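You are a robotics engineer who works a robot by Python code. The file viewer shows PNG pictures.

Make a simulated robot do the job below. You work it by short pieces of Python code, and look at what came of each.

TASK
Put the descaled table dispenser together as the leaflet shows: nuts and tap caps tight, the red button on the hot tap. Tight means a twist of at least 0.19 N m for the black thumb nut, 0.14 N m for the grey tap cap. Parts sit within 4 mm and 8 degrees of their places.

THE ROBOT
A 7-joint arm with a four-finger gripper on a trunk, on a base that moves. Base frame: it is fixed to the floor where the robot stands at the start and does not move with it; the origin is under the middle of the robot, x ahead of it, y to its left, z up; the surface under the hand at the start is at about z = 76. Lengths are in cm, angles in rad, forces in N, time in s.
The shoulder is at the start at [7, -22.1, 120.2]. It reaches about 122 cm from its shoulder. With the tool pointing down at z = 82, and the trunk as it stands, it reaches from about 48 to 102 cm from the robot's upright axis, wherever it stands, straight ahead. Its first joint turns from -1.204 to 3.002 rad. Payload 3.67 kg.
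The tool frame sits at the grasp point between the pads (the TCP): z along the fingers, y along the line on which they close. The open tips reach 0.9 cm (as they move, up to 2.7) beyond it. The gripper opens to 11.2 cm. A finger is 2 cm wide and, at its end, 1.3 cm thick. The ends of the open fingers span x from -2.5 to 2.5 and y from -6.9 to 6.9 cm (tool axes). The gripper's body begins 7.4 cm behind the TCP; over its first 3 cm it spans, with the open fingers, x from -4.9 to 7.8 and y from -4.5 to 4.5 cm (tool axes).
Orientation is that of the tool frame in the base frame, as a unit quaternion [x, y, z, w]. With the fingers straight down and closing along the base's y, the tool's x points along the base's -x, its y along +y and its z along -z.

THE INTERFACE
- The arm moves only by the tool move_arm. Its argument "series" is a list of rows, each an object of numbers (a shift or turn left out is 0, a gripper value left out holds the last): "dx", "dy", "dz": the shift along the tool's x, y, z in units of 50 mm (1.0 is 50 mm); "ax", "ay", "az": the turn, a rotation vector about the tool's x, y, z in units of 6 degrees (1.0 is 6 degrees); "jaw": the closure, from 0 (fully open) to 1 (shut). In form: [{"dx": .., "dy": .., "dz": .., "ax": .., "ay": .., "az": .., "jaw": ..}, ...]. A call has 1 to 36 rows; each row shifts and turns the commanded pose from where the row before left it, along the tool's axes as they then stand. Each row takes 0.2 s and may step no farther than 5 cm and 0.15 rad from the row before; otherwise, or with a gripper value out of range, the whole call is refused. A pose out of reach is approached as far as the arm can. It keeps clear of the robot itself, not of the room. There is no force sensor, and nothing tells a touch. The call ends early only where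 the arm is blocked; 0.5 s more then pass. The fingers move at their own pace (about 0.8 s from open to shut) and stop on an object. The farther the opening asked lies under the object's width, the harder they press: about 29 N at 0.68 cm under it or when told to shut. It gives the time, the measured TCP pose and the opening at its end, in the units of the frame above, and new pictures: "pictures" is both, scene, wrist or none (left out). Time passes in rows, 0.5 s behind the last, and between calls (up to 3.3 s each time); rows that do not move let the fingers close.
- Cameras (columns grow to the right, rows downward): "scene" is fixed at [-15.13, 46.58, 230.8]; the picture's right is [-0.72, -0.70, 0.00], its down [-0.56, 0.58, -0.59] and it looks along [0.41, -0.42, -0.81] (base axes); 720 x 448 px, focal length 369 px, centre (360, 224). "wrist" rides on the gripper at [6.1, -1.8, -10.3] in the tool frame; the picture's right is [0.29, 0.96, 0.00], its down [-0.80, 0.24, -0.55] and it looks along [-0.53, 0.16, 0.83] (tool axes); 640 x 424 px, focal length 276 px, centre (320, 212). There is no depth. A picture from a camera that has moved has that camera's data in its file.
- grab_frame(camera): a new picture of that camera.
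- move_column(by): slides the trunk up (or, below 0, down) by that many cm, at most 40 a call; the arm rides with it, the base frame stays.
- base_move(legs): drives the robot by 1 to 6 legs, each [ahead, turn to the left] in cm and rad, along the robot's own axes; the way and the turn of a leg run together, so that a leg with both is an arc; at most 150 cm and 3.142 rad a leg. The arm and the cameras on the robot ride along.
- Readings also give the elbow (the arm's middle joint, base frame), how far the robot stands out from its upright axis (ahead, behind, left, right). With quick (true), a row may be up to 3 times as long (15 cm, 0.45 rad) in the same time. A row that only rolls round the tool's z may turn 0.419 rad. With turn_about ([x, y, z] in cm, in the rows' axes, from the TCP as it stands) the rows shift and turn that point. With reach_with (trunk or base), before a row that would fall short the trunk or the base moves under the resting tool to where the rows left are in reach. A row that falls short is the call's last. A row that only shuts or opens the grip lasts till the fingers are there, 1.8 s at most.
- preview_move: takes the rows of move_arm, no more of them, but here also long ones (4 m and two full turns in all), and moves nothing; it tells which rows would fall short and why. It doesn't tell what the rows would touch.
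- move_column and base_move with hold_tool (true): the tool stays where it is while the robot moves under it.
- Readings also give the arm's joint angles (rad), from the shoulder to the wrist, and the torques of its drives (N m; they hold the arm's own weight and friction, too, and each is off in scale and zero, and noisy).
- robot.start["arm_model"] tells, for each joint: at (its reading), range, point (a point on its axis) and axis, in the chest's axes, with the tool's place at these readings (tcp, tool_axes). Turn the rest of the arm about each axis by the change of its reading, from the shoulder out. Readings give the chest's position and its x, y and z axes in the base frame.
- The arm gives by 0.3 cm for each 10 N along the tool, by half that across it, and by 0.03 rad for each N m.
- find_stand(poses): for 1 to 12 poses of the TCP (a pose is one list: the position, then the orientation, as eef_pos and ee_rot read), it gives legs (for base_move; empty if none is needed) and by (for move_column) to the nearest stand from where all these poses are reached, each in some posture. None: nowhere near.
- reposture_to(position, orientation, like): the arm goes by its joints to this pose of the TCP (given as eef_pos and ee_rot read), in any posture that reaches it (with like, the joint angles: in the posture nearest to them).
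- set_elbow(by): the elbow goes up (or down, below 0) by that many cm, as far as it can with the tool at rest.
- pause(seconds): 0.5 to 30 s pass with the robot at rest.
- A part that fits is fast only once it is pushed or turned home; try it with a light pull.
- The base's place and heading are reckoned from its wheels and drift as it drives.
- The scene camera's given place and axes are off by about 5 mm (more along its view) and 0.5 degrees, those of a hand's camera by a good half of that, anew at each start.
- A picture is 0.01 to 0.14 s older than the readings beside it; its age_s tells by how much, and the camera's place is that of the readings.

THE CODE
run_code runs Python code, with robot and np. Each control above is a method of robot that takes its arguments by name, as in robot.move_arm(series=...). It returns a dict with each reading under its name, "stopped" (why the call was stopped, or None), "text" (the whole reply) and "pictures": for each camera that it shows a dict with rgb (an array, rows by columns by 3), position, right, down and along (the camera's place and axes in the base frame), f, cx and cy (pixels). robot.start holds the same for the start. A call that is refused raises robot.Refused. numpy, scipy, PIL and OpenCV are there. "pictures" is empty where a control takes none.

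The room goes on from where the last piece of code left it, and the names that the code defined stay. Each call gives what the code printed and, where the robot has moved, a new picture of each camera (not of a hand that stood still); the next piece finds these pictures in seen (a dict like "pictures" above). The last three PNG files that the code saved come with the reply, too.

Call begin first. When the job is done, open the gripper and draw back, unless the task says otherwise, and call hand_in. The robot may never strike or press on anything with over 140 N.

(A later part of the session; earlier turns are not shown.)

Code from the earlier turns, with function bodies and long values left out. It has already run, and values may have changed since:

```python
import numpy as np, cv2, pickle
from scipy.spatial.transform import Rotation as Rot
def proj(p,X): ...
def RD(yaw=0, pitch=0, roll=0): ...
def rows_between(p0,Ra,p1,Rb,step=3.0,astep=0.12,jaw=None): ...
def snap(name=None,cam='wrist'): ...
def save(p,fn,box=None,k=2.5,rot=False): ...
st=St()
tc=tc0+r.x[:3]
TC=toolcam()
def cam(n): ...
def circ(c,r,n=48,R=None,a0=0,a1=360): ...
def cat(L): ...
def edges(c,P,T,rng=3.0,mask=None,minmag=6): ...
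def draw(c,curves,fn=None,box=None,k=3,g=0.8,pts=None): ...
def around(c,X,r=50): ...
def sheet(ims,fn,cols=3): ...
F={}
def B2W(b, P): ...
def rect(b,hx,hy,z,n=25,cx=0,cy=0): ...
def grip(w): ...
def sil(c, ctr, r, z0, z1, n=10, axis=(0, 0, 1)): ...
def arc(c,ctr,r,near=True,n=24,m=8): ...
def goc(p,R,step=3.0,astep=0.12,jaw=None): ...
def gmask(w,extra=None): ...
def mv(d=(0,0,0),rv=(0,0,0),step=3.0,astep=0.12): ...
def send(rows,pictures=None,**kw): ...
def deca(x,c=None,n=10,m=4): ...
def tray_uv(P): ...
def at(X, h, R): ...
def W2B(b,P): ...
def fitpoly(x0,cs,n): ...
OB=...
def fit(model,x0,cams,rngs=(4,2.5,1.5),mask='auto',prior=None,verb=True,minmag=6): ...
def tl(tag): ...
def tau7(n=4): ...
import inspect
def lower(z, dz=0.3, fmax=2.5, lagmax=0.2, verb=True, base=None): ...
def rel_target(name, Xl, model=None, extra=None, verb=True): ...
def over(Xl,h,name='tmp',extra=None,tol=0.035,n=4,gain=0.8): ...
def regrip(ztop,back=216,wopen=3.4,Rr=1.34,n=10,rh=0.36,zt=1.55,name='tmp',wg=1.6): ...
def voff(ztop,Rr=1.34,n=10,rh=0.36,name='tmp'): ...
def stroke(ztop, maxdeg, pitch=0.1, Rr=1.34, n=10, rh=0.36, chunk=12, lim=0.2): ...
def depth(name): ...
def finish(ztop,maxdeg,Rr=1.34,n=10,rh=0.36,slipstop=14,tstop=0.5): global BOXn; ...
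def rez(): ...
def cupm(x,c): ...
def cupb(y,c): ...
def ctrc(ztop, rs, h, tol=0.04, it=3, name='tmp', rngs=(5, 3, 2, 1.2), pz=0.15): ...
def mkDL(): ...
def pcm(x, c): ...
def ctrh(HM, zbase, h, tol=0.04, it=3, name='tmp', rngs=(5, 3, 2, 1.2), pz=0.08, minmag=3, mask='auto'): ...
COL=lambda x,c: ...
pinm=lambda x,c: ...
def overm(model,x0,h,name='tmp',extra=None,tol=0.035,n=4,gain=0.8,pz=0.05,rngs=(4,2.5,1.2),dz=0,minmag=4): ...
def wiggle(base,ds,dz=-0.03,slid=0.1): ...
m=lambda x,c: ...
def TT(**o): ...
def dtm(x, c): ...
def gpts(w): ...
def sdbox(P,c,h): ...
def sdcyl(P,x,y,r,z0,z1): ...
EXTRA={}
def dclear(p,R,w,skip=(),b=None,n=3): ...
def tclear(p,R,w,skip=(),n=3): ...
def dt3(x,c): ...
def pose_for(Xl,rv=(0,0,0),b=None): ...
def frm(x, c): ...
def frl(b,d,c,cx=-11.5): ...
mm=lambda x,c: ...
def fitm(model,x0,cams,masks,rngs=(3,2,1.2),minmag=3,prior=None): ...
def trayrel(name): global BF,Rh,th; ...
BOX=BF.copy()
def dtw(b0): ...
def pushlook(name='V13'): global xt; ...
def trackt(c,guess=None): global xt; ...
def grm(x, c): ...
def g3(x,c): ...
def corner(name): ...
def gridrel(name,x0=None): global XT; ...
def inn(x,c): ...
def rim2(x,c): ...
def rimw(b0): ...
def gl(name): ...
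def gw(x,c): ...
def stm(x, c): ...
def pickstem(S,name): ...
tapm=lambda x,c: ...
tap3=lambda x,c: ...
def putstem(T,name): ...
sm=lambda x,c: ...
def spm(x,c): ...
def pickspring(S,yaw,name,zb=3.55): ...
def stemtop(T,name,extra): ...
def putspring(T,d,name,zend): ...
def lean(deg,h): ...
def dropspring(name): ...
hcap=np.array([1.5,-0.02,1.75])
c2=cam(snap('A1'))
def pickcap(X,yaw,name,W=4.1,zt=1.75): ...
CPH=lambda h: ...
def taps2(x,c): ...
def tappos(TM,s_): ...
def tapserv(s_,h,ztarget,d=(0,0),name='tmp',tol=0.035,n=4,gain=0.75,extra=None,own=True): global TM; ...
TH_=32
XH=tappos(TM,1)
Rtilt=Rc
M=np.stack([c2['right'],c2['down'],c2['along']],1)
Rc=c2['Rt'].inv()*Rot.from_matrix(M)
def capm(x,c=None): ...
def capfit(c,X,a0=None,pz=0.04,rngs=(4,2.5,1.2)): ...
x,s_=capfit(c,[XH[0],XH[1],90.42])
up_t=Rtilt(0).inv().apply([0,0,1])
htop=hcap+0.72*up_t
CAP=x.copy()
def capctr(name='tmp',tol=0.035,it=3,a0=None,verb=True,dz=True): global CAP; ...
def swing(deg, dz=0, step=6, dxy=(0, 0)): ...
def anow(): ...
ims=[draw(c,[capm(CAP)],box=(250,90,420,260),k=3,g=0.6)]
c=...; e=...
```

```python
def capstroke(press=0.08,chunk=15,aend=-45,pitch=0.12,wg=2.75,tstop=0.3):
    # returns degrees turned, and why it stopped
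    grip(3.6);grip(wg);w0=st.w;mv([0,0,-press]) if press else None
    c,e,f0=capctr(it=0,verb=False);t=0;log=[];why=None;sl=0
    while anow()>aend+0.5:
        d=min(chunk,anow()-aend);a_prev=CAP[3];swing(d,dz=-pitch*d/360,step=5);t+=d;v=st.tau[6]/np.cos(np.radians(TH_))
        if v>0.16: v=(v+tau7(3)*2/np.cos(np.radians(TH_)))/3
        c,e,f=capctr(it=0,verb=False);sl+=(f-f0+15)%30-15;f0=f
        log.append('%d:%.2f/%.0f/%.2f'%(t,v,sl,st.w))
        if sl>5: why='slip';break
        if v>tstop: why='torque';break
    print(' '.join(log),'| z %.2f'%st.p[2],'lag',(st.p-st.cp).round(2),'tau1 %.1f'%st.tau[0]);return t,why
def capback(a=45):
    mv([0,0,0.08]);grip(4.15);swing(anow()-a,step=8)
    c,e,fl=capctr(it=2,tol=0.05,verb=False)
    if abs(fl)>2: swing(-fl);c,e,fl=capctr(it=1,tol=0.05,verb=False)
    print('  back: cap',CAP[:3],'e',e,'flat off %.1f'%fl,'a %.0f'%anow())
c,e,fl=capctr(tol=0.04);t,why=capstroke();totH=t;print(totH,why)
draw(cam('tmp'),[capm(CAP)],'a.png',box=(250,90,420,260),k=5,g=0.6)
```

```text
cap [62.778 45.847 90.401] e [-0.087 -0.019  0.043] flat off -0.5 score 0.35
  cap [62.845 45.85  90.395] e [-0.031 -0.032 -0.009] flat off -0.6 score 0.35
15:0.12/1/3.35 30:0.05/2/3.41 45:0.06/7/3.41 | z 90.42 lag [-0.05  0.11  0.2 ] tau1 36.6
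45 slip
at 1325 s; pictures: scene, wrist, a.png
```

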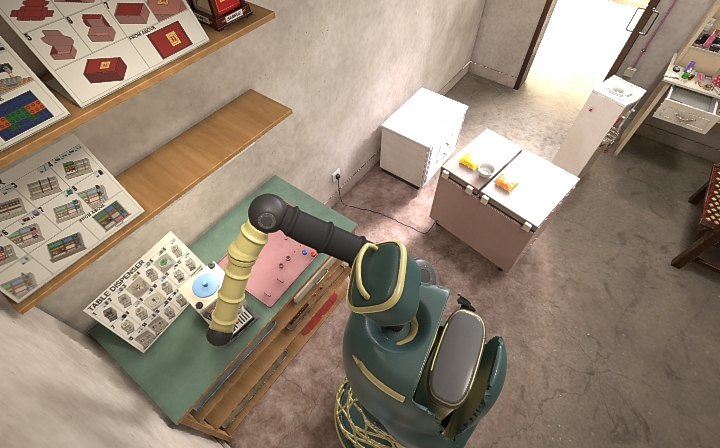

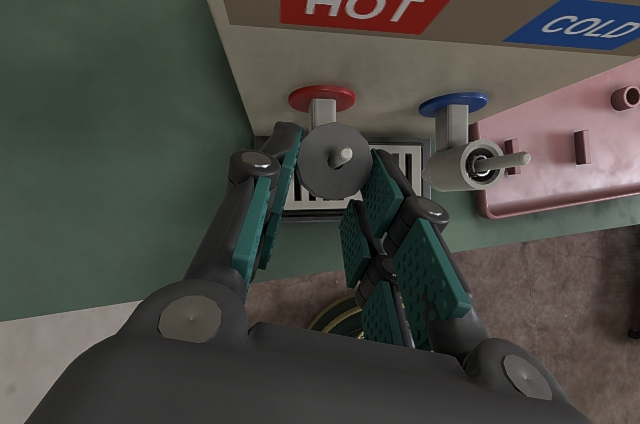

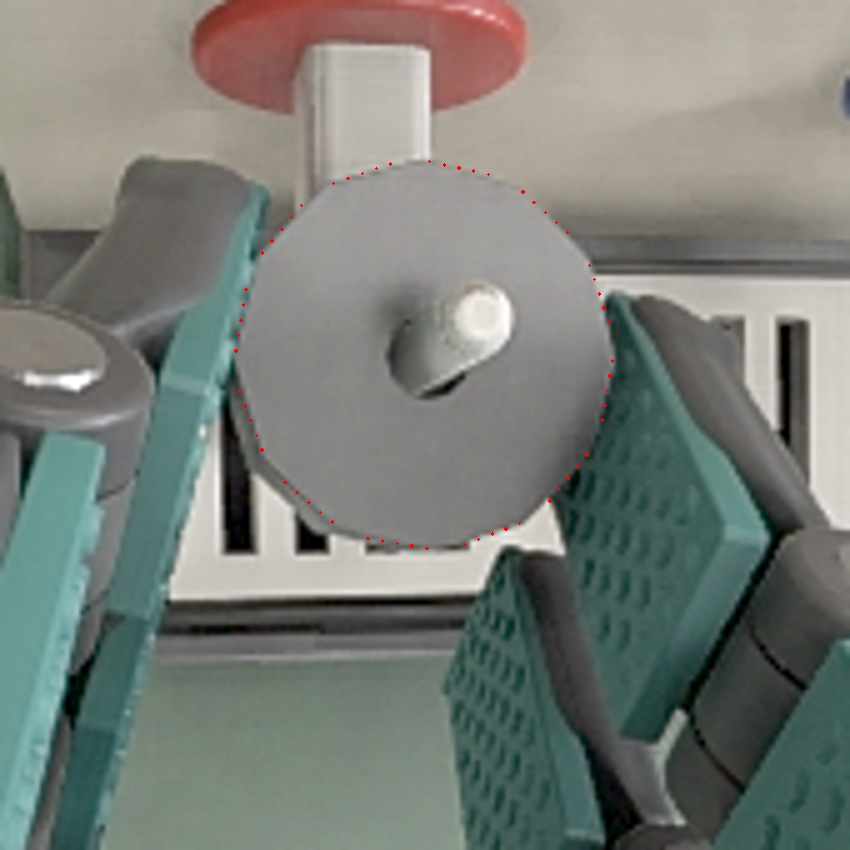

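```python
def capm(x,c=None): return deca([x[0],x[1],x[2],1.755,x[3]],n=12,m=9)
def capstroke(press=0.08,chunk=15,aend=-45,pitch=0.12,wg=2.75,tstop=0.28,regrip=True):
    if regrip:
        grip(3.6);grip(wg)
        if press: mv([0,0,-press])
    t=0;log=[];why=None;bad=0;k=1/np.cos(np.radians(TH_))
    while anow()>aend+0.5:
        d=min(chunk,anow()-aend);swing(d,dz=-pitch*d/360,step=5);t+=d;v=st.tau[6]*k
        if v>0.16: send([dict()]);v=(v+st.tau[6]*k)/2
        c,e,f=capctr(it=0,verb=False);bad=bad+1 if abs(f)>7 else 0
        log.append('%d:%.2f/%.0f/%.2f'%(t,v,f,st.w))
        if bad>1: why='slip';break
        if v>tstop: why='torque';break
    print(' '.join(log),'| z %.2f'%st.p[2],'lag',(st.p-st.cp).round(2),'tau1 %.1f'%st.tau[0]);return t,why
t,why=capstroke(regrip=False);totH+=t
for k in range(3):
    if why: break
    capback();t,why=capstroke();totH+=t;print(totH,why)
draw(cam('tmp'),[capm(CAP)],'a.png',box=(250,90,420,260),k=5,g=0.6)
```

```text
15:0.12/-2/3.41 30:0.02/2/3.41 | z 90.39 lag [-0.09  0.09  0.18] tau1 40.0
  back: cap [62.722 45.794 90.413] e [-0.044 -0.045  0.007] flat off -0.4 a 45
15:0.05/0/3.34 30:0.12/-2/3.39 45:0.11/1/3.39 60:0.17/1/3.39 75:0.08/2/3.39 89:0.15/2/3.39 | z 90.37 lag [-0.25  0.07  0.22] tau1 40.1
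164.99999999999997 None
  back: cap [62.704 45.824 90.413] e [-0.047 -0.025  0.001] flat off 0.1 a 45
15:0.07/8/3.41 30:0.15/-2/3.41 45:-0.05/4/3.41 60:0.13/2/3.41 75:0.01/1/3.41 90:0.06/1/3.41 | z 90.41 lag [-0.27 -0.06  0.32] tau1 40.1
254.99999999999997 None
  back: cap [62.77  45.725 90.413] e [ 0.034  0.027 -0.038] flat off 1.5 a 45
15:0.02/-0/3.39 30:0.06/6/3.39 45:0.12/0/3.39 60:0.12/1/3.39 75:-0.02/-1/3.39 90:-0.01/1/3.39 | z 90.36 lag [-0.5   0.02  0.3 ] tau1 40.6
345.0 None
at 1364 s; pictures: scene, wrist, a.png
```

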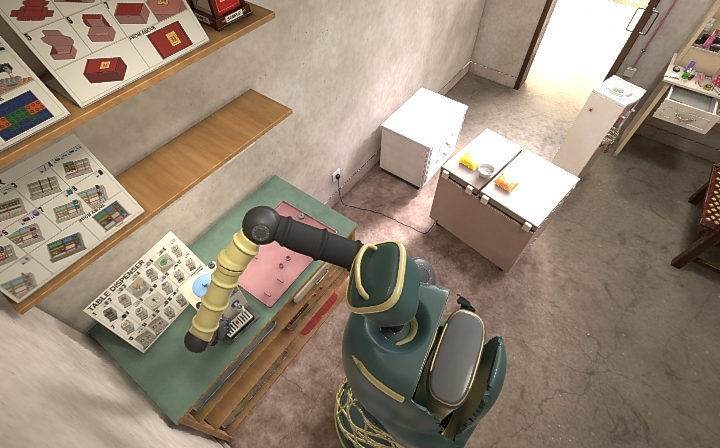

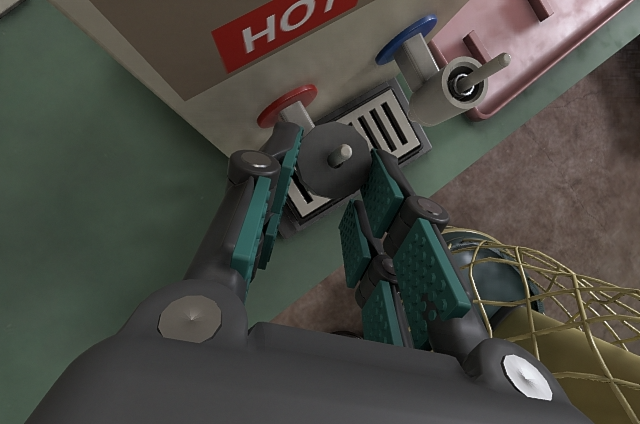

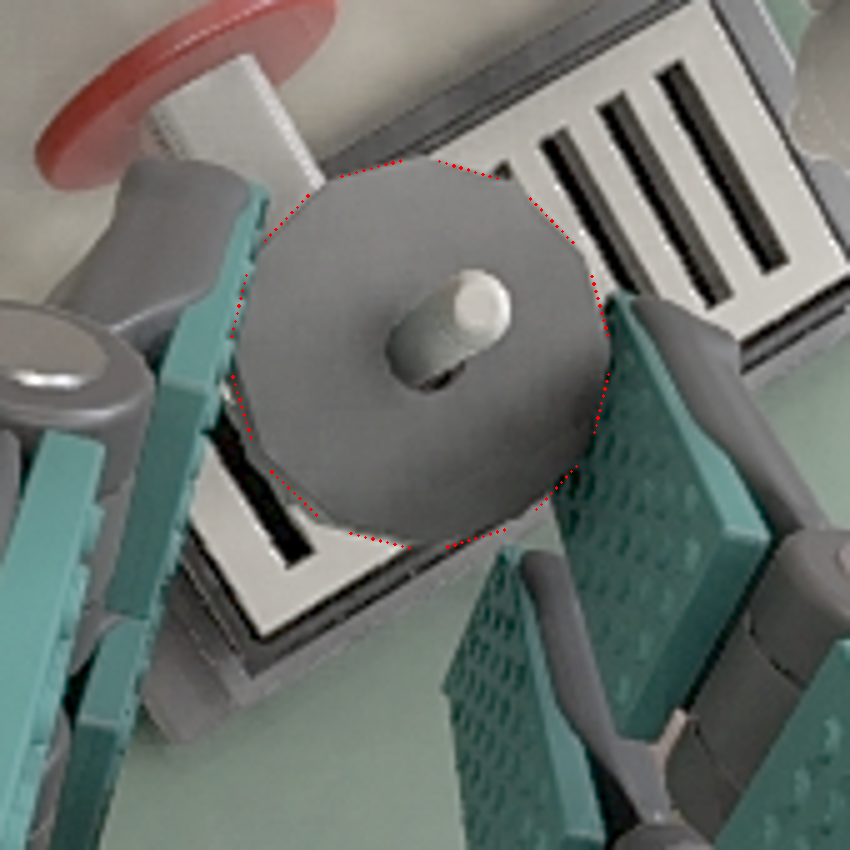

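```python
def capz(name='tmp'):
    c=cam(name);x,s_=capfit(c,CAP,a0=CAP[3],pz=0.5,rngs=(2,1.2));return x[2]
print('z at start',[round(capfit(cam(n),[62.75,45.83,90.41])[0][2],2) for n in('A10','A11')],[round(capfit(cam(n),[62.75,45.83,90.41],pz=0.5)[0][2],2) for n in('A10','A11')])
for k in range(4):
    capback();z=capz();print('   height %.2f'%z)
    t,why=capstroke();totH+=t;print(totH,why)
    if why: break
draw(cam('tmp'),[capm(CAP)],'a.png',box=(250,90,420,260),k=5,g=0.6)
```

```text
z at start [np.float64(90.4), np.float64(90.4)] [np.float64(90.38), np.float64(90.38)]
  back: cap [62.638 45.607 90.413] e [ 0.039 -0.042 -0.023] flat off 0.4 a 45
   height 90.35
15:-0.02/0/3.40 30:0.14/-4/3.40 45:0.12/1/3.40 60:0.14/1/3.40 75:0.25/4/3.40 90:0.16/0/3.40 | z 90.41 lag [-0.41 -0.16  0.38] tau1 39.6
435.0 None
  back: cap [62.694 45.586 90.413] e [-0.035  0.015  0.067] flat off 1.1 a 45
   height 90.28
15:0.13/1/3.41 30:0.14/1/3.41 45:0.15/5/3.41 60:0.21/0/3.41 75:-0.06/0/3.41 90:0.12/0/3.41 | z 90.43 lag [-0.62 -0.13  0.52] tau1 40.3
525.0 None
  back: cap [62.509 45.599 90.413] e [-0.088 -0.014  0.026] flat off 1.5 a 45
   height 90.23
15:-0.11/1/3.38 30:0.16/0/3.38 45:0.24/1/3.38 60:0.15/7/3.38 75:0.13/1/3.38 90:0.29/1/3.38 | z 90.32 lag [-0.6  -0.26  0.44] tau1 39.7
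615.0 torque
at 1402 s; pictures: scene, wrist, a.png
```

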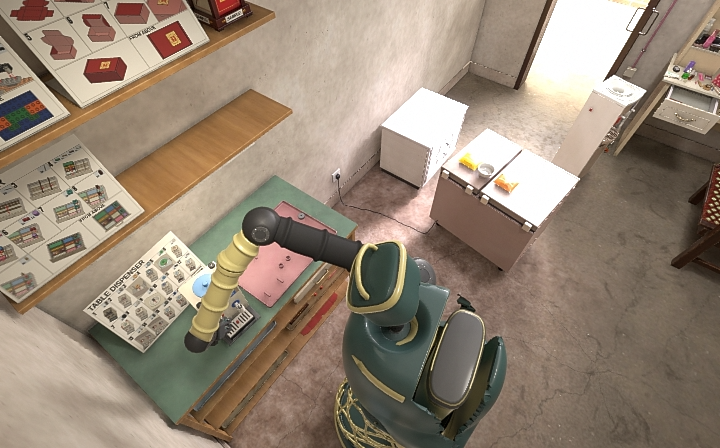

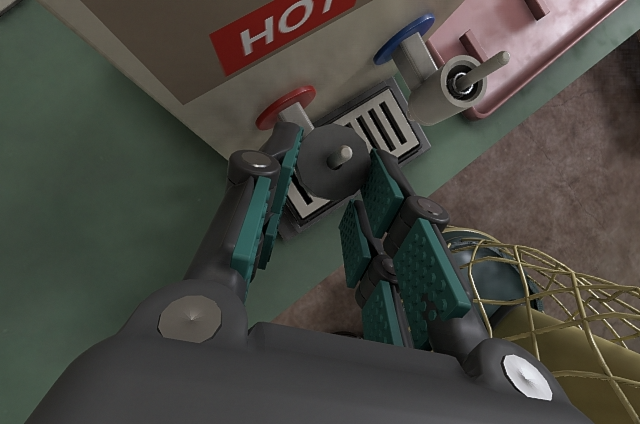

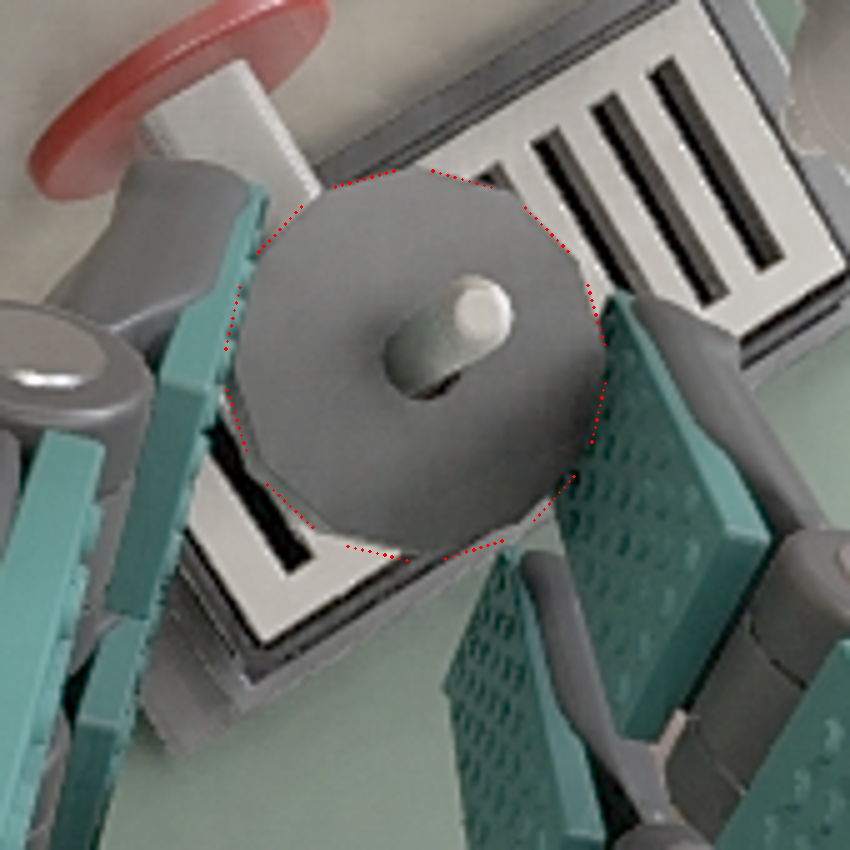

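```python
DXY=np.array([0.07,0.05])/90
def capstroke(press=0.04,chunk=15,aend=-45,pitch=0.12,wg=2.75,tstop=0.3,regrip=True):
    if regrip:
        grip(3.6);grip(wg)
        if press: mv([0,0,-press])
    t=0;log=[];why=None;bad=0;k=1/np.cos(np.radians(TH_));vs=[]
    while anow()>aend+0.5:
        d=min(chunk,anow()-aend);swing(d,dz=-pitch*d/360,step=5,dxy=DXY*d);t+=d;v=st.tau[6]*k;vs.append(v)
        c,e,f=capctr(it=0,verb=False);bad=bad+1 if abs(f)>7 else 0
        log.append('%d:%.2f/%.0f/%.2f'%(t,v,f,st.w))
        if bad>1: why='slip';break
        if len(vs)>1 and min(vs[-2:])>tstop: why='torque';break
    print(' '.join(log),'mean %.2f'%np.mean(vs),'| z %.2f'%st.p[2],'lag',(st.p-st.cp).round(2),'tau1 %.1f'%st.tau[0]);return t,why
CAP[2]=90.2
for k in range(5):
    capback();z=capz();CAP[2]=0.5*(CAP[2]+z);print('   height %.2f'%z)
    t,why=capstroke();totH+=t;CAP[2]-=0.03;print(totH,why)
    if why: break
draw(cam('tmp'),[capm(CAP)],'a.png',box=(250,90,420,260),k=5,g=0.6)
```

```text
back: cap [62.539 45.526 90.2  ] e [ 0.063 -0.033 -0.021] flat off -0.8 a 47
   height 90.20
15:-0.14/-1/3.39 30:-0.08/-7/3.39 45:-0.12/0/3.36 60:0.05/2/3.36 75:-0.02/-1/3.36 90:-0.06/-0/3.36 92:-0.15/0/3.36 mean -0.08 | z 90.10 lag [-0.8  -0.36  0.47] tau1 42.2
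707.3694953190699 None
  back: cap [62.543 45.513 90.172] e [-0.062  0.006  0.095] flat off -1.0 a 45
   height 90.08
15:0.01/-2/3.35 30:0.01/-2/3.35 45:0.05/2/3.35 60:-0.15/1/3.35 75:0.04/-1/3.35 90:0.25/-0/3.35 mean 0.03 | z 90.05 lag [-0.64 -0.38  0.44] tau1 40.9
797.3694953190699 None
  back: cap [62.525 45.535 90.098] e [-0.017 -0.033 -0.004] flat off -0.5 a 45
   height 90.02
15:-0.01/-2/3.37 30:0.04/0/3.37 45:0.15/0/3.37 60:0.09/0/3.37 75:0.00/1/3.37 90:0.05/-1/3.37 mean 0.05 | z 90.09 lag [-0.54 -0.43  0.55] tau1 42.2
887.3694953190699 None
  back: cap [62.487 45.466 90.028] e [-0.061 -0.02   0.078] flat off -0.5 a 45
   height 89.92
15:0.45/-2/3.40 30:0.18/12/3.47 45:0.54/1/3.39 60:0.38/-12/3.52 mean 0.39 | z 89.89 lag [-0.31 -0.59  0.43] tau1 37.9
947.3694953190699 torque
at 1452 s; pictures: scene, wrist, a.png
```

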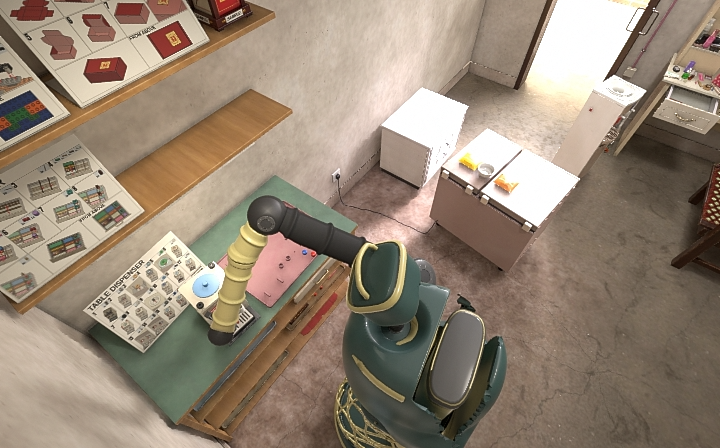

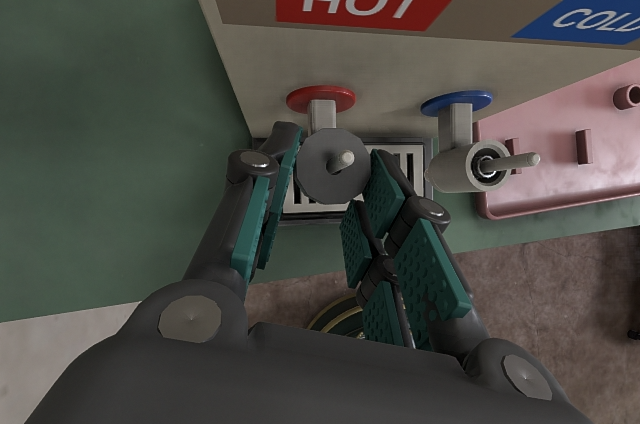

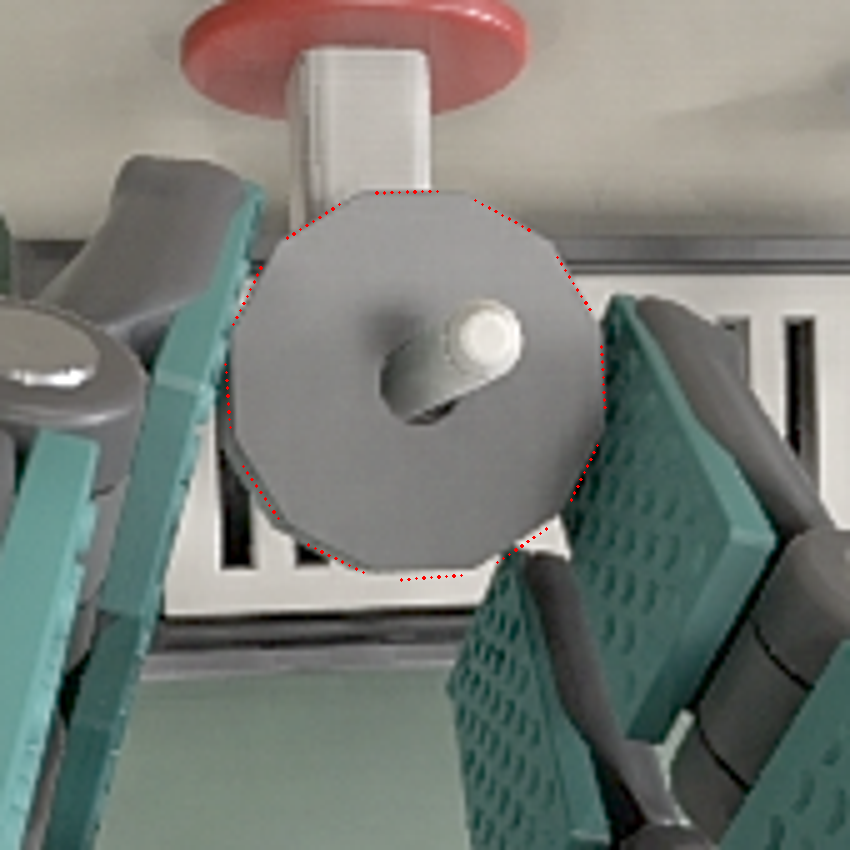

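```python
mv([0,0,0.06]);grip(4.2);swing(anow()-0,step=8);c,e,fl=capctr('A12',it=0);print('height',capz('A12'))
CAPH=CAP.copy();EXTRA['capH']=(-11.45,4,1.78,88.45,89.95)
mv([-0.3,0,1.5],step=0.7);mv([-1,0,2.5],step=1.2);mv([-4,0,2.5])
goc(np.array([55,40,99.]),RD(182.2));goc(np.array([57,28,98.]),RD(100));goc(np.array([72,4,92.]),RD(30));rez()
grip(7);goc(np.array([90,-14,85.]),RD(9.5));c=cam(snap('A13'))
goc(np.array([89,-13,84.]),RD(99.5));c2=cam(snap('A14'))
xb=fitpoly([88.92,-15.26,78.0,1.77],[c,c2],12);print(tray_uv(xb))
sheet([draw(k,[deca(xb,n=12),rect(F['tray'],17.85,24.5,78.0,200)],box=around(k,xb[:3],100),k=3.5,g=0.8) for k in(c,c2)],'a.png',cols=2)
```

```text
cap [62.55  45.551 89.907] e [-0.011  0.01  -0.088] flat off 2.1 score 0.32
height 89.84816992865217
rezero [-0.805 -0.57   0.78 ] [-7.018 -0.887 -7.372]
poly (np.float64(0.24997019855967623), array([ 88.904, -15.274,  77.956,   1.75 ,   0.477])) vertex at 27.31832534929069
[  3.377 -22.222]
at 1474 s; pictures: scene, wrist, a.png
```

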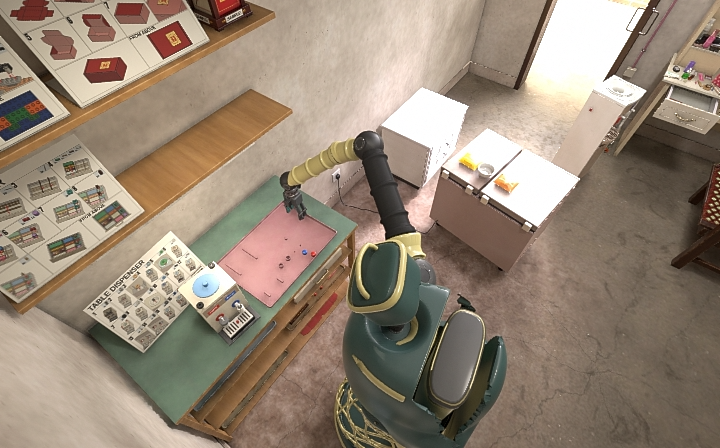

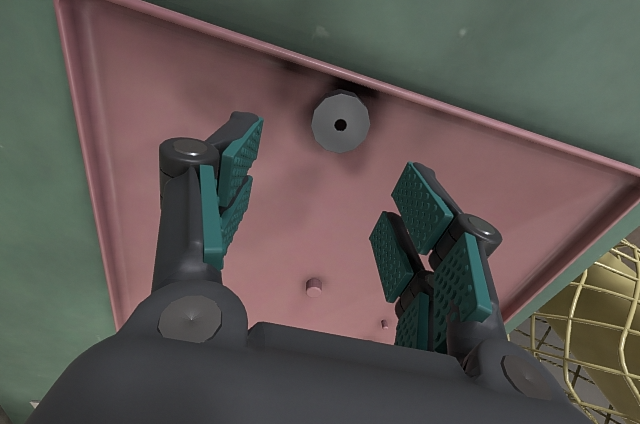

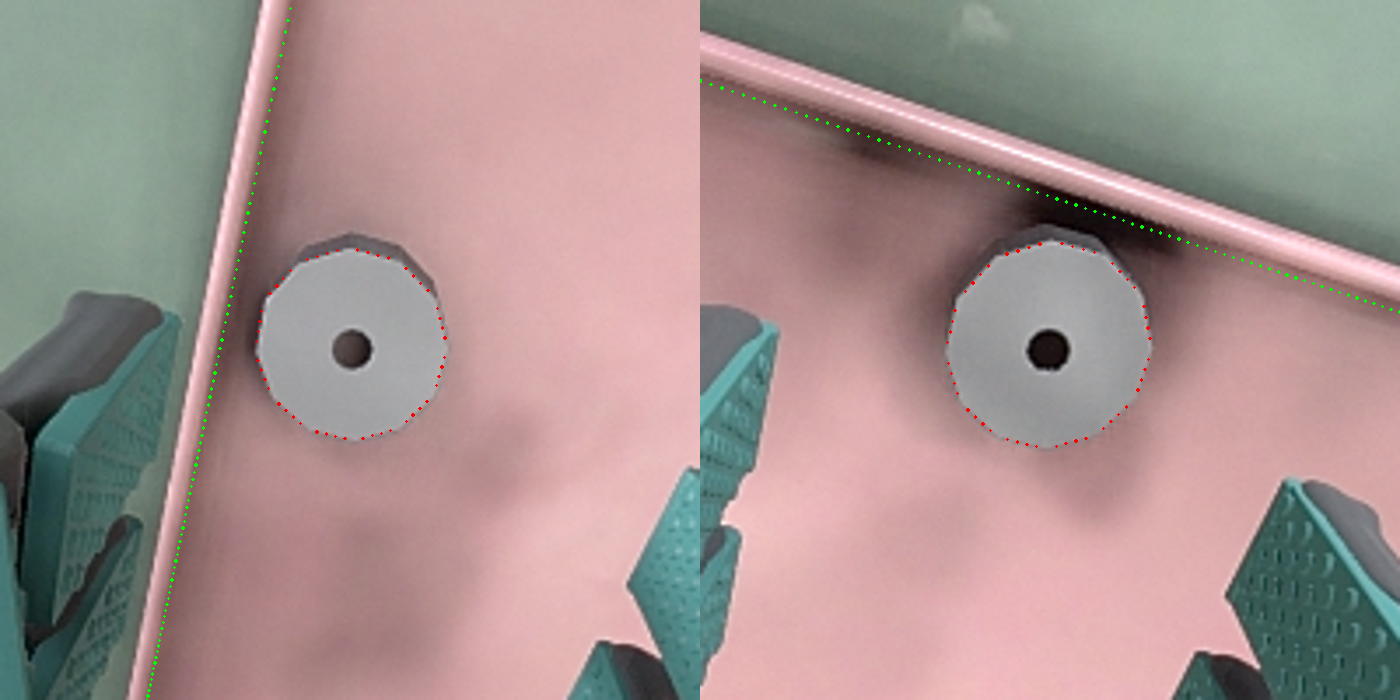

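```python
goc(np.array([89,-13,85.]),RD(10));goc(np.array([89,-13.5,85.]),RD(-77.7))
hB,x=pickcap(xb,-77.7,'A15')
```

```text
[('rim', 0.62), ('floor', 0.63), ('peg', 10.39)]
  in tool [-1.37   0.031  1.752] zt 3.40 vertex off 13.9 score 0.11 tilt [ 0.001 -0.   ]
  in tool [-1.519 -0.039  1.755] zt 3.50 vertex off 14.7 score 0.10 tilt [ 0. -0.]
free 81.34/0.24/0.0 80.86/0.06/0.9 80.69/0.19/-0.7 80.36/0.16/0.4 79.94/0.04/0.5 79.66/0.01/-0.1 lag [ 0.077 -0.113  0.011]
  in tool [-1.475 -0.028  1.748] zt 1.68 vertex off 14.9 score 0.12 tilt [-0. -0.]
3.58
g q7 1.32 z 79.69 lag [ 0.05 -0.07  0.04] rot [-0. -0. -2.] tau1 44.4 tau567 [ 0.   -0.25  0.01] w 3.37
up q7 1.31 z 82.86 lag [-0.05 -0.06  0.11] rot [ 1.  2. -2.] tau1 44.8 tau567 [ 0.13  0.05 -0.01] w 3.37
[-1.501 -0.04   1.742  0.253] 14.486433763213185 0.11514098648962293 1.6847416456048023
at 1491 s; pictures: scene, wrist, a.png
```

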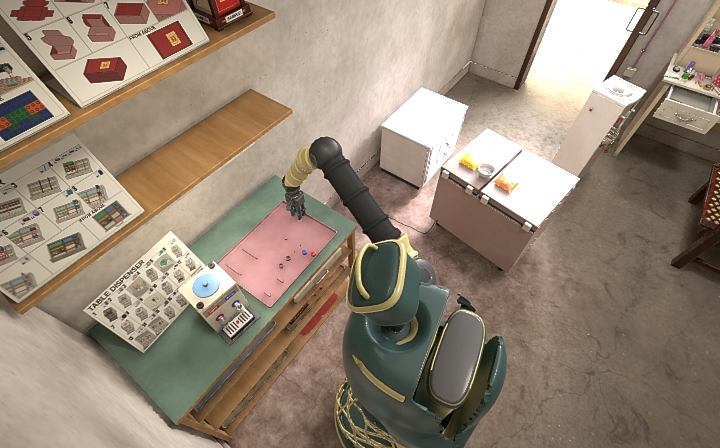

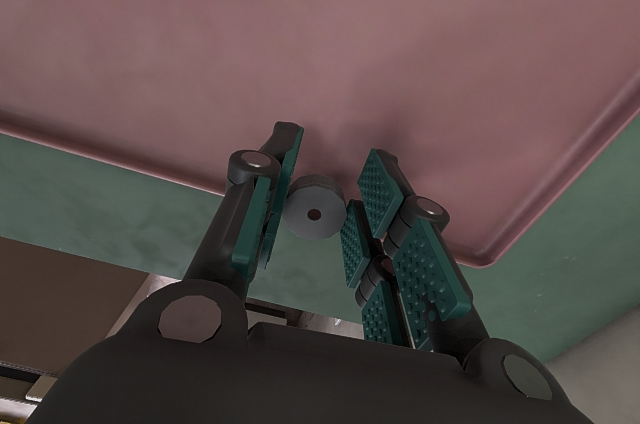

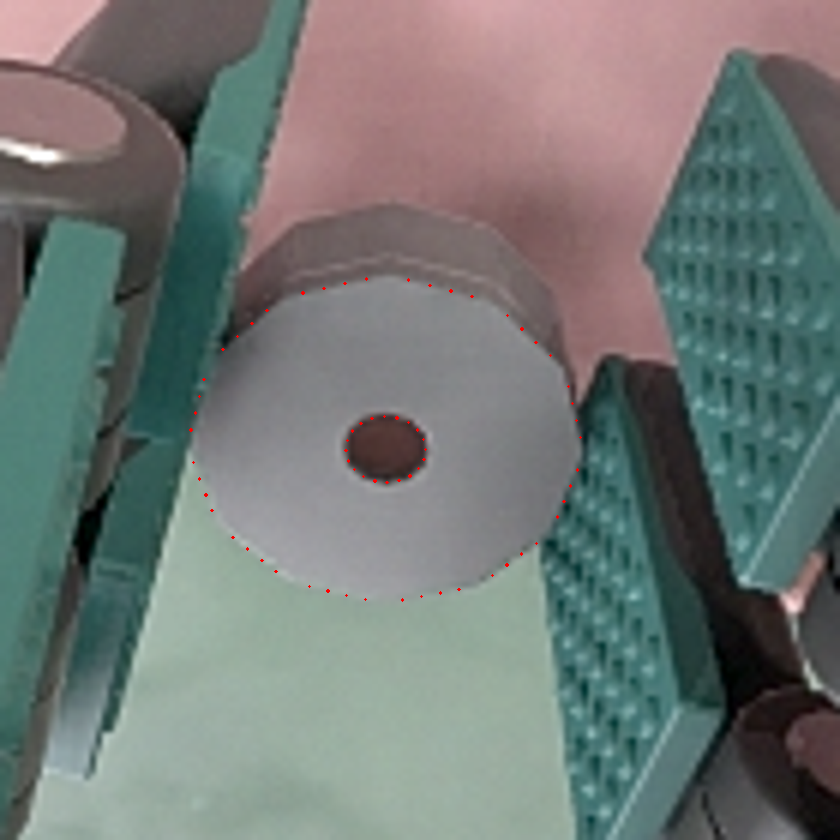

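```python
OB.pop('capB',None);hB=np.array([-1.52,-0.035,1.72]);R=RD(2.2)
goc(np.array([80,-4,92.]),RD(-30));goc(np.array([62,18,98.]),R);goc(np.array([58,30,98.]),R)
XC=CAPH[:3]+Rot.from_euler('z',0.036).apply([0,-7.97,0]);XC[2]=89.65
goc(np.array([58,XC[1],98.]),R);P=at(XC+[1.3,0,5.6],hB,R);goc(P,R);tl('x')
c,x,d,im=stemtop(XC,'A16',CPH(hB));XC=x.copy();sheet([im],'b.png',cols=1)
b=fit(lambda x,c: rect(x,2.7,6.11,79.53,25),[*B2W(BOX,[[-11.4,0,0]])[:2]+[-0.28,-0.3],0.036],[c],rngs=(6,4,2,1.2),mask=gmask(c['w'],CPH(hB)),minmag=6)
dl=W2B(b,XC);print(dl)
def tapg(x,c):
    q=B2W(x[:3],[[dl[0],dl[1],x[3]]]);return cat([circ(q,1.295,40),circ(q-[0,0,0.1],0.88,24),sil(c,q,1.295,q[2]-3.6,q[2]-0.3,14),rect(x[:3],2.7,6.11,79.53+x[3]-89.65,14)])
draw(c,[tapg([*b,89.65],c)],'a.png',box=(220,20,500,240),k=4,g=0.9)
```

```text
x q7 0.94 z 96.84 lag [ 0.    0.04 -0.13] rot [ 2.  0. -2.] tau1 38.8 tau567 [-0.09 -0.17  0.05] w 3.37
fit [63.007 37.56  89.646] n 44 med 0.12 inl 0.95
fit [62.5   37.457] n 46 med 0.13 inl 0.87
stem tip - tap [-0.508 -0.102]
fit [63.077 41.613  0.061] n 70 med 0.06 inl 0.90
[-0.317 -4.041]
at 1500 s; pictures: scene, wrist, b.png, a.png
```

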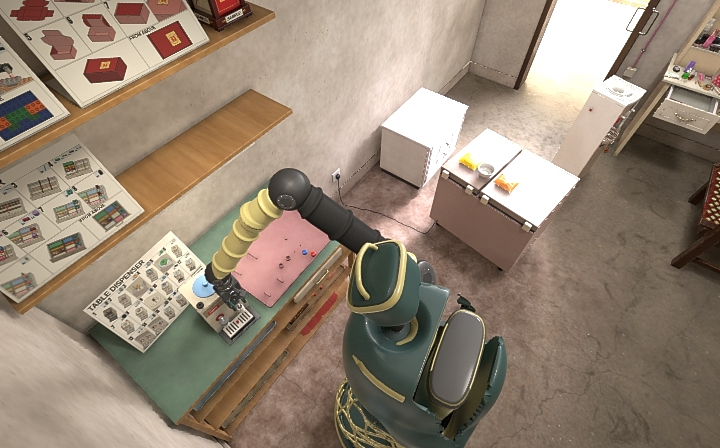

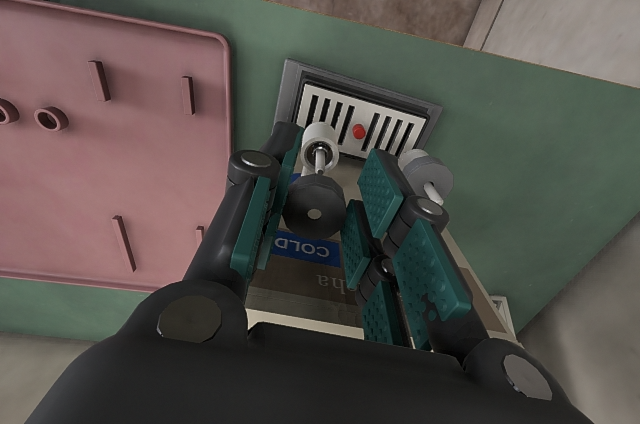

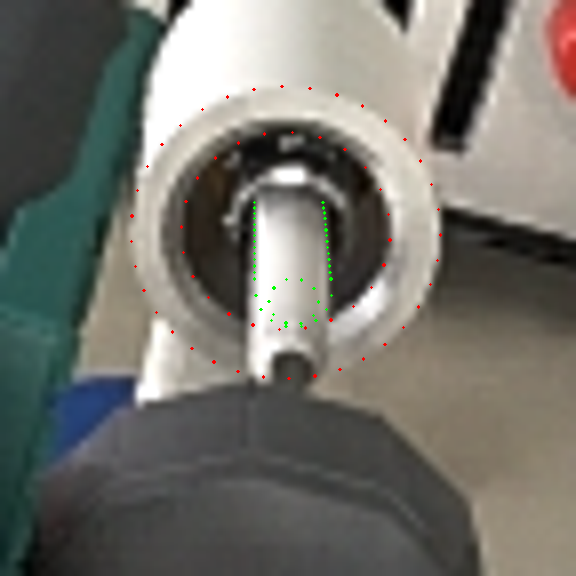

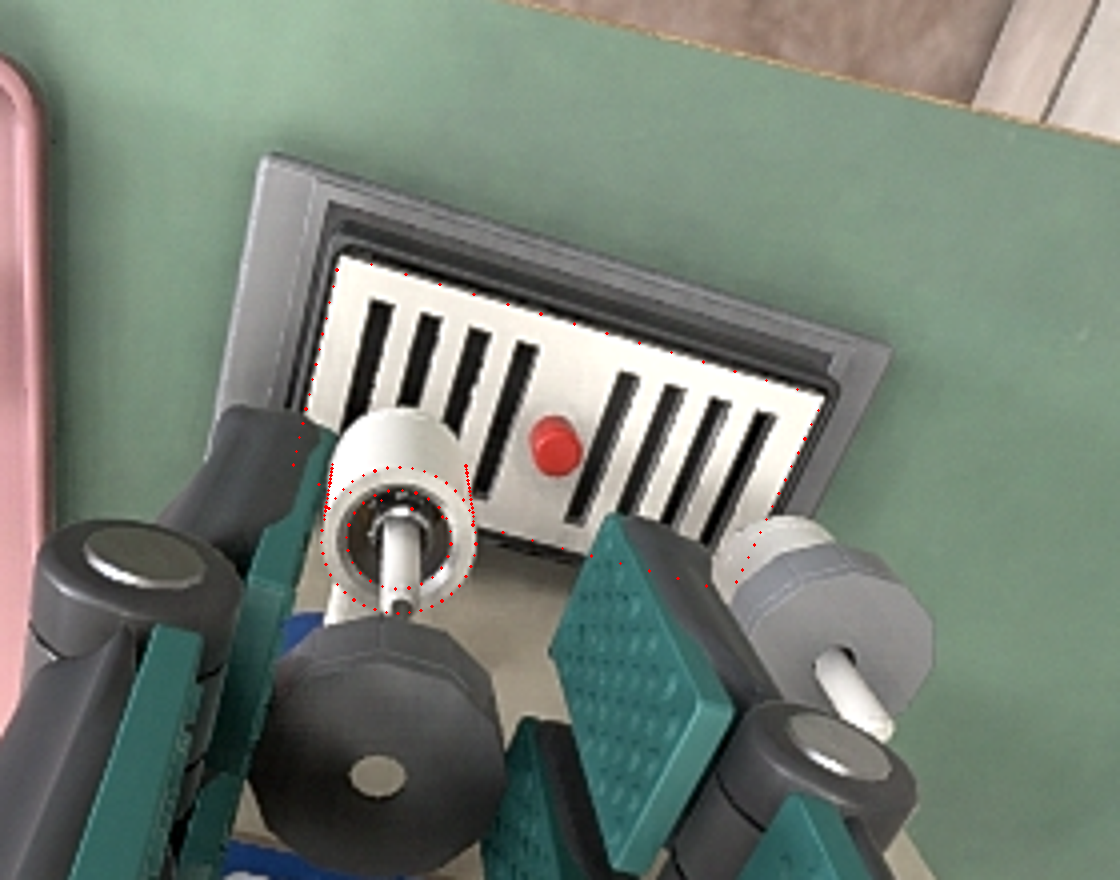

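```python
import inspect
print(st.p, st.w, hB, XC)
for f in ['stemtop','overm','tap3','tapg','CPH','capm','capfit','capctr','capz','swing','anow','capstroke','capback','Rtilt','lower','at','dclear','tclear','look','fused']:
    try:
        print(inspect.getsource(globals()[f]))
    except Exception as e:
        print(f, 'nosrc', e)
```

```text
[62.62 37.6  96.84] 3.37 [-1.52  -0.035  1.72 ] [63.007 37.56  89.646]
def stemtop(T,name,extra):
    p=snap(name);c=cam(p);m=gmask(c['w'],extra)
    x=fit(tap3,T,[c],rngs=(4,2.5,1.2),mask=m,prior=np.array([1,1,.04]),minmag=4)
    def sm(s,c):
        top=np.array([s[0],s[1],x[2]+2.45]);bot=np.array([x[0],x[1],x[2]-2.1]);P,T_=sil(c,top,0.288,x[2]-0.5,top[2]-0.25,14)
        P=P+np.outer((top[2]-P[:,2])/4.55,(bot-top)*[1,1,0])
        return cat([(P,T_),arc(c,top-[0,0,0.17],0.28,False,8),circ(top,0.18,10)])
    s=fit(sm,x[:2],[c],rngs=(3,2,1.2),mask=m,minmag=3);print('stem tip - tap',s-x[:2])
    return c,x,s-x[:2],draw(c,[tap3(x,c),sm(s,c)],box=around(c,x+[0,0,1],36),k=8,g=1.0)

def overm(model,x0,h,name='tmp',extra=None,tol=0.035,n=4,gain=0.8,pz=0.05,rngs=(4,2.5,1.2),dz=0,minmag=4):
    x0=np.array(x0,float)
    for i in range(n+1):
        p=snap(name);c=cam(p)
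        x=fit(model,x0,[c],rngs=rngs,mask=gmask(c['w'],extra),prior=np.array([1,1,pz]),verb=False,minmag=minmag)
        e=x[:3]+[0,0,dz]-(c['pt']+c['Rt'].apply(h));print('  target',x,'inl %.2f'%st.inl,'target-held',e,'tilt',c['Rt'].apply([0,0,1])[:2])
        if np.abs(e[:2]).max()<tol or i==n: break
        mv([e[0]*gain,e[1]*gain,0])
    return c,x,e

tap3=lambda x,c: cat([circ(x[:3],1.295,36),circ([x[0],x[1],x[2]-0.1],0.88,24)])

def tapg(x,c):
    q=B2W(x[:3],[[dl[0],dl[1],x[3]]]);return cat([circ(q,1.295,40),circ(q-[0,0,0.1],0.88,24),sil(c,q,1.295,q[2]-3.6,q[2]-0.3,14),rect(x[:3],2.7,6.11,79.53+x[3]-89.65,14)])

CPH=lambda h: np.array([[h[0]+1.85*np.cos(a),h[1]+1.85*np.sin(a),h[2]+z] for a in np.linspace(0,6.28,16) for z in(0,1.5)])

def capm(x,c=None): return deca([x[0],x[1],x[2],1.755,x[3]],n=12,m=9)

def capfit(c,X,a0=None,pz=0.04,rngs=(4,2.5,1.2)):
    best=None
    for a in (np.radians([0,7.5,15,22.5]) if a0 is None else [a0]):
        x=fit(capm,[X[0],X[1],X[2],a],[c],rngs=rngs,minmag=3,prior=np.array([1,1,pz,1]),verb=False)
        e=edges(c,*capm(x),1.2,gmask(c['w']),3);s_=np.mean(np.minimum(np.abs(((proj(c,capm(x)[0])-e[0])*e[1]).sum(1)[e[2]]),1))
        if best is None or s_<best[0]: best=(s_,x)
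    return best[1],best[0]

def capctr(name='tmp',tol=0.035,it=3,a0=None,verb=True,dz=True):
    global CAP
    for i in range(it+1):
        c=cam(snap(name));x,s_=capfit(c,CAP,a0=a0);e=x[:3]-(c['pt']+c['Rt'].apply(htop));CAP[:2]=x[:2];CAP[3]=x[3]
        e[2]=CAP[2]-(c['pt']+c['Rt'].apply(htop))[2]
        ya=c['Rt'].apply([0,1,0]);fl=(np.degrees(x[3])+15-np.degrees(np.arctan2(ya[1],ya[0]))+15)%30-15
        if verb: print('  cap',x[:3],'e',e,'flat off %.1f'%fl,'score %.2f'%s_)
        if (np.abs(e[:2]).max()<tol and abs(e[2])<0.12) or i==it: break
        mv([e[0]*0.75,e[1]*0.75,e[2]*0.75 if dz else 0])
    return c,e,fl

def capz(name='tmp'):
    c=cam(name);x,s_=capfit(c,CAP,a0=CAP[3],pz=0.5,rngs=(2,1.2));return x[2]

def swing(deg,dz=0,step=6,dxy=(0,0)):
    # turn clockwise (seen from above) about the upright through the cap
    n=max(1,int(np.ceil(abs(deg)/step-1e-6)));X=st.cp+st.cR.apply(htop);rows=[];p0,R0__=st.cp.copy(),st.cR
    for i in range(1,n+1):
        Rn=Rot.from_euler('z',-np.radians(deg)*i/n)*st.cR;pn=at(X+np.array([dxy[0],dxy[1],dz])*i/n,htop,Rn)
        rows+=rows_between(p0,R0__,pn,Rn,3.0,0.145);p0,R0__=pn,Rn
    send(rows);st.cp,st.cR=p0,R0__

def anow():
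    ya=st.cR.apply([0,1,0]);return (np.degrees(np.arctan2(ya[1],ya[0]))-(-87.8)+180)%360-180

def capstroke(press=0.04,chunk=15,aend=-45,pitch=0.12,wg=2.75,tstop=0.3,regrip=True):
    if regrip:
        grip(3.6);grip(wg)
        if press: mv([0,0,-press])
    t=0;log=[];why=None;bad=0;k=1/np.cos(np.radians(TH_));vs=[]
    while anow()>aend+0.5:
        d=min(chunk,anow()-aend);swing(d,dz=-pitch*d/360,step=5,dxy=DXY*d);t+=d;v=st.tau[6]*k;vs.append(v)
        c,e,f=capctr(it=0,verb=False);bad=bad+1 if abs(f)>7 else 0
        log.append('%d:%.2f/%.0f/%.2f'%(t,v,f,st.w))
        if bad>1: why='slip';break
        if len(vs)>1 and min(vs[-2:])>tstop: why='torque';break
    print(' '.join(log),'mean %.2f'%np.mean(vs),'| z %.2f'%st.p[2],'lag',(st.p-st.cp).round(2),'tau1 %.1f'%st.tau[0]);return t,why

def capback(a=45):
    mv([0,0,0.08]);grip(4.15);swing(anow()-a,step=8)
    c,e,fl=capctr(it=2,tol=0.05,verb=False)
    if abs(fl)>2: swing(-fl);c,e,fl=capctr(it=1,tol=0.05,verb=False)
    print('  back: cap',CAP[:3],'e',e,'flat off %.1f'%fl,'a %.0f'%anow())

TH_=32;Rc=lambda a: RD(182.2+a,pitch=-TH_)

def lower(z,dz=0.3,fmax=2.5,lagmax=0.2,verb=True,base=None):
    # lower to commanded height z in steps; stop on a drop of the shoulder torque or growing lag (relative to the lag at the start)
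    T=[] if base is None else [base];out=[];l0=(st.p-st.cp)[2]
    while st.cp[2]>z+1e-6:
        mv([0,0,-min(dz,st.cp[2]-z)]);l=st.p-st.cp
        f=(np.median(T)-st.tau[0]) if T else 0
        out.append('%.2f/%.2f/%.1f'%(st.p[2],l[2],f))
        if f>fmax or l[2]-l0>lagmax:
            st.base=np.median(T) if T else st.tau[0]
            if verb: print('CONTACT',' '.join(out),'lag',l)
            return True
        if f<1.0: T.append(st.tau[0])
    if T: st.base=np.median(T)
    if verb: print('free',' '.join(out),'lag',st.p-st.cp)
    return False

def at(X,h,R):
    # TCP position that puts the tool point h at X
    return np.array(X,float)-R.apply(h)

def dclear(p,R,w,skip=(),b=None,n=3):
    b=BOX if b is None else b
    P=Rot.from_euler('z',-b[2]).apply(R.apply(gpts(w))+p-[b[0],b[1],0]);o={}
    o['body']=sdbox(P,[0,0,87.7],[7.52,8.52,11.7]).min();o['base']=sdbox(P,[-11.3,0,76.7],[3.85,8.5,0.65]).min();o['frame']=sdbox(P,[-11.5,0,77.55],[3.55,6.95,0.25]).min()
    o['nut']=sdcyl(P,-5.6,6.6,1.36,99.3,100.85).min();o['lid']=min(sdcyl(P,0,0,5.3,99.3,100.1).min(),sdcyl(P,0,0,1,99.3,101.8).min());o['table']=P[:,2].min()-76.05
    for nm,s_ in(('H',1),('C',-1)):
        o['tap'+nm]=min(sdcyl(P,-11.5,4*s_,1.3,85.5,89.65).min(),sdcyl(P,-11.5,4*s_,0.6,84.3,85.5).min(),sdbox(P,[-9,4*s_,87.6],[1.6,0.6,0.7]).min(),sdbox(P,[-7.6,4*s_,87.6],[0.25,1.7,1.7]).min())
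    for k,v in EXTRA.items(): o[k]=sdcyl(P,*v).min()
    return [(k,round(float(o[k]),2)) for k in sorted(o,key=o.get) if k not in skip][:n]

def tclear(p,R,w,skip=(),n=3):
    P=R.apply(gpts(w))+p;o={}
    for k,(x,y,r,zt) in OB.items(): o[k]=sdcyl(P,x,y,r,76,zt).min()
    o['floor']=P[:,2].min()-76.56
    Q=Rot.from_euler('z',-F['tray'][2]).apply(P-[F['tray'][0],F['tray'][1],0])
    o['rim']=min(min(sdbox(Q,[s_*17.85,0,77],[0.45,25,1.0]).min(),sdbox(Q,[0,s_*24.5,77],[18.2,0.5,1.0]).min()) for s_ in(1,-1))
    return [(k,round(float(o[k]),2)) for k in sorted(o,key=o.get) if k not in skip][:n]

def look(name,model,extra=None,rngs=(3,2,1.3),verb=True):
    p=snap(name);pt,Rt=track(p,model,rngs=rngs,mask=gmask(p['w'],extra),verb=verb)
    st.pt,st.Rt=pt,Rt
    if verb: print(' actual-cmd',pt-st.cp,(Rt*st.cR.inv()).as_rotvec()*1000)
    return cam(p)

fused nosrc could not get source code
at 1500 s; pictures: none, as the robot has not moved
```

```python
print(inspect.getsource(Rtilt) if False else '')
p=snap('c0');c=cam(p)
x=fit(tap3,XC,[c],rngs=(4,2.5,1.2),mask=gmask(c['w'],CPH(hB)),prior=np.array([1,1,.04]),minmag=4)
print(x, c['pt'], c['pt']+c['Rt'].apply(hB))
from PIL import Image
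Image.fromarray(c['rgb']).resize((1280,848),Image.LANCZOS).save('w.png') if 'rgb' in c else print(c.keys())
im=draw(c,[tap3(x,c),circ([x[0],x[1],x[2]+2.45],0.18,10)],box=around(c,x+[0,0,1],40),k=10,g=1.0)
save(im,'z.png') if False else None
print(type(im))
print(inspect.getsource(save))
```

```text
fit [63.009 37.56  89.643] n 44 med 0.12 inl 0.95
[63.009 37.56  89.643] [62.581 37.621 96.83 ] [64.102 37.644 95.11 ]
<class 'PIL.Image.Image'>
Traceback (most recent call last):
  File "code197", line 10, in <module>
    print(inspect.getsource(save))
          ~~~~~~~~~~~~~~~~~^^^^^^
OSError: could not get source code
at 1500 s; pictures: w.png
```

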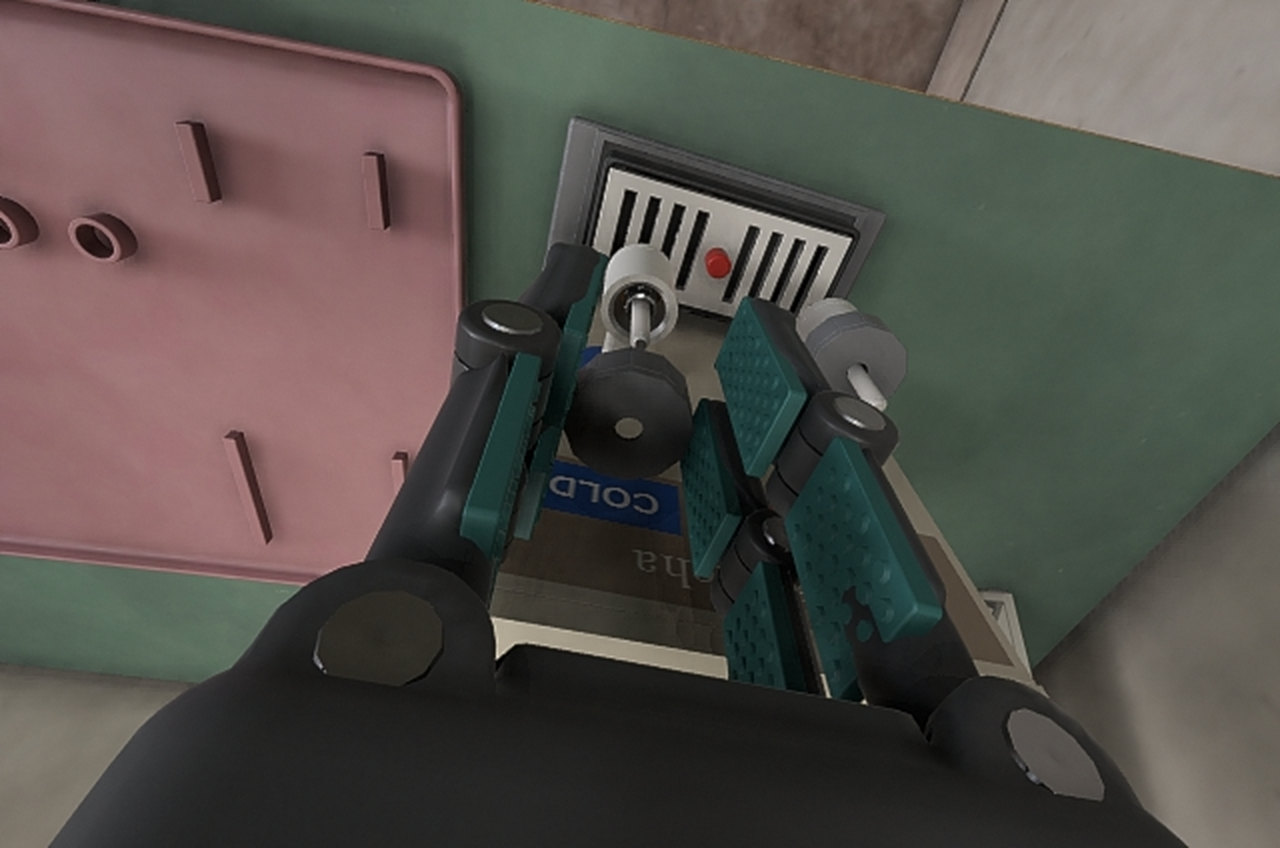

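```python
im=draw(c,[tap3(x,c),circ([x[0],x[1],x[2]+2.45],0.18,10),arc(c,np.array([x[0],x[1],x[2]+2.28]),0.28,False,8)],box=around(c,x+[0,0,1],30),k=14,g=1.0)
im2=draw(c,[],box=around(c,x+[0,0,1],30),k=14,g=0.8)
W=Image.new('RGB',(im.width*2,im.height));W.paste(im,(0,0));W.paste(im2,(im.width,0));W.save('z.png');print(around(c,x+[0,0,1],30),W.size)
print(proj(c,np.array([[x[0],x[1],x[2]+2.45],[x[0]+0.1,x[1],x[2]+2.45],[x[0],x[1]+0.1,x[2]+2.45],[x[0],x[1],x[2]+2.55]])))
```

```text
(290, 132, 350, 192) (1680, 840)
[[319.592 171.686]
 [319.057 173.127]
 [321.177 172.176]
 [319.586 172.419]]
at 1500 s; pictures: z.png
```

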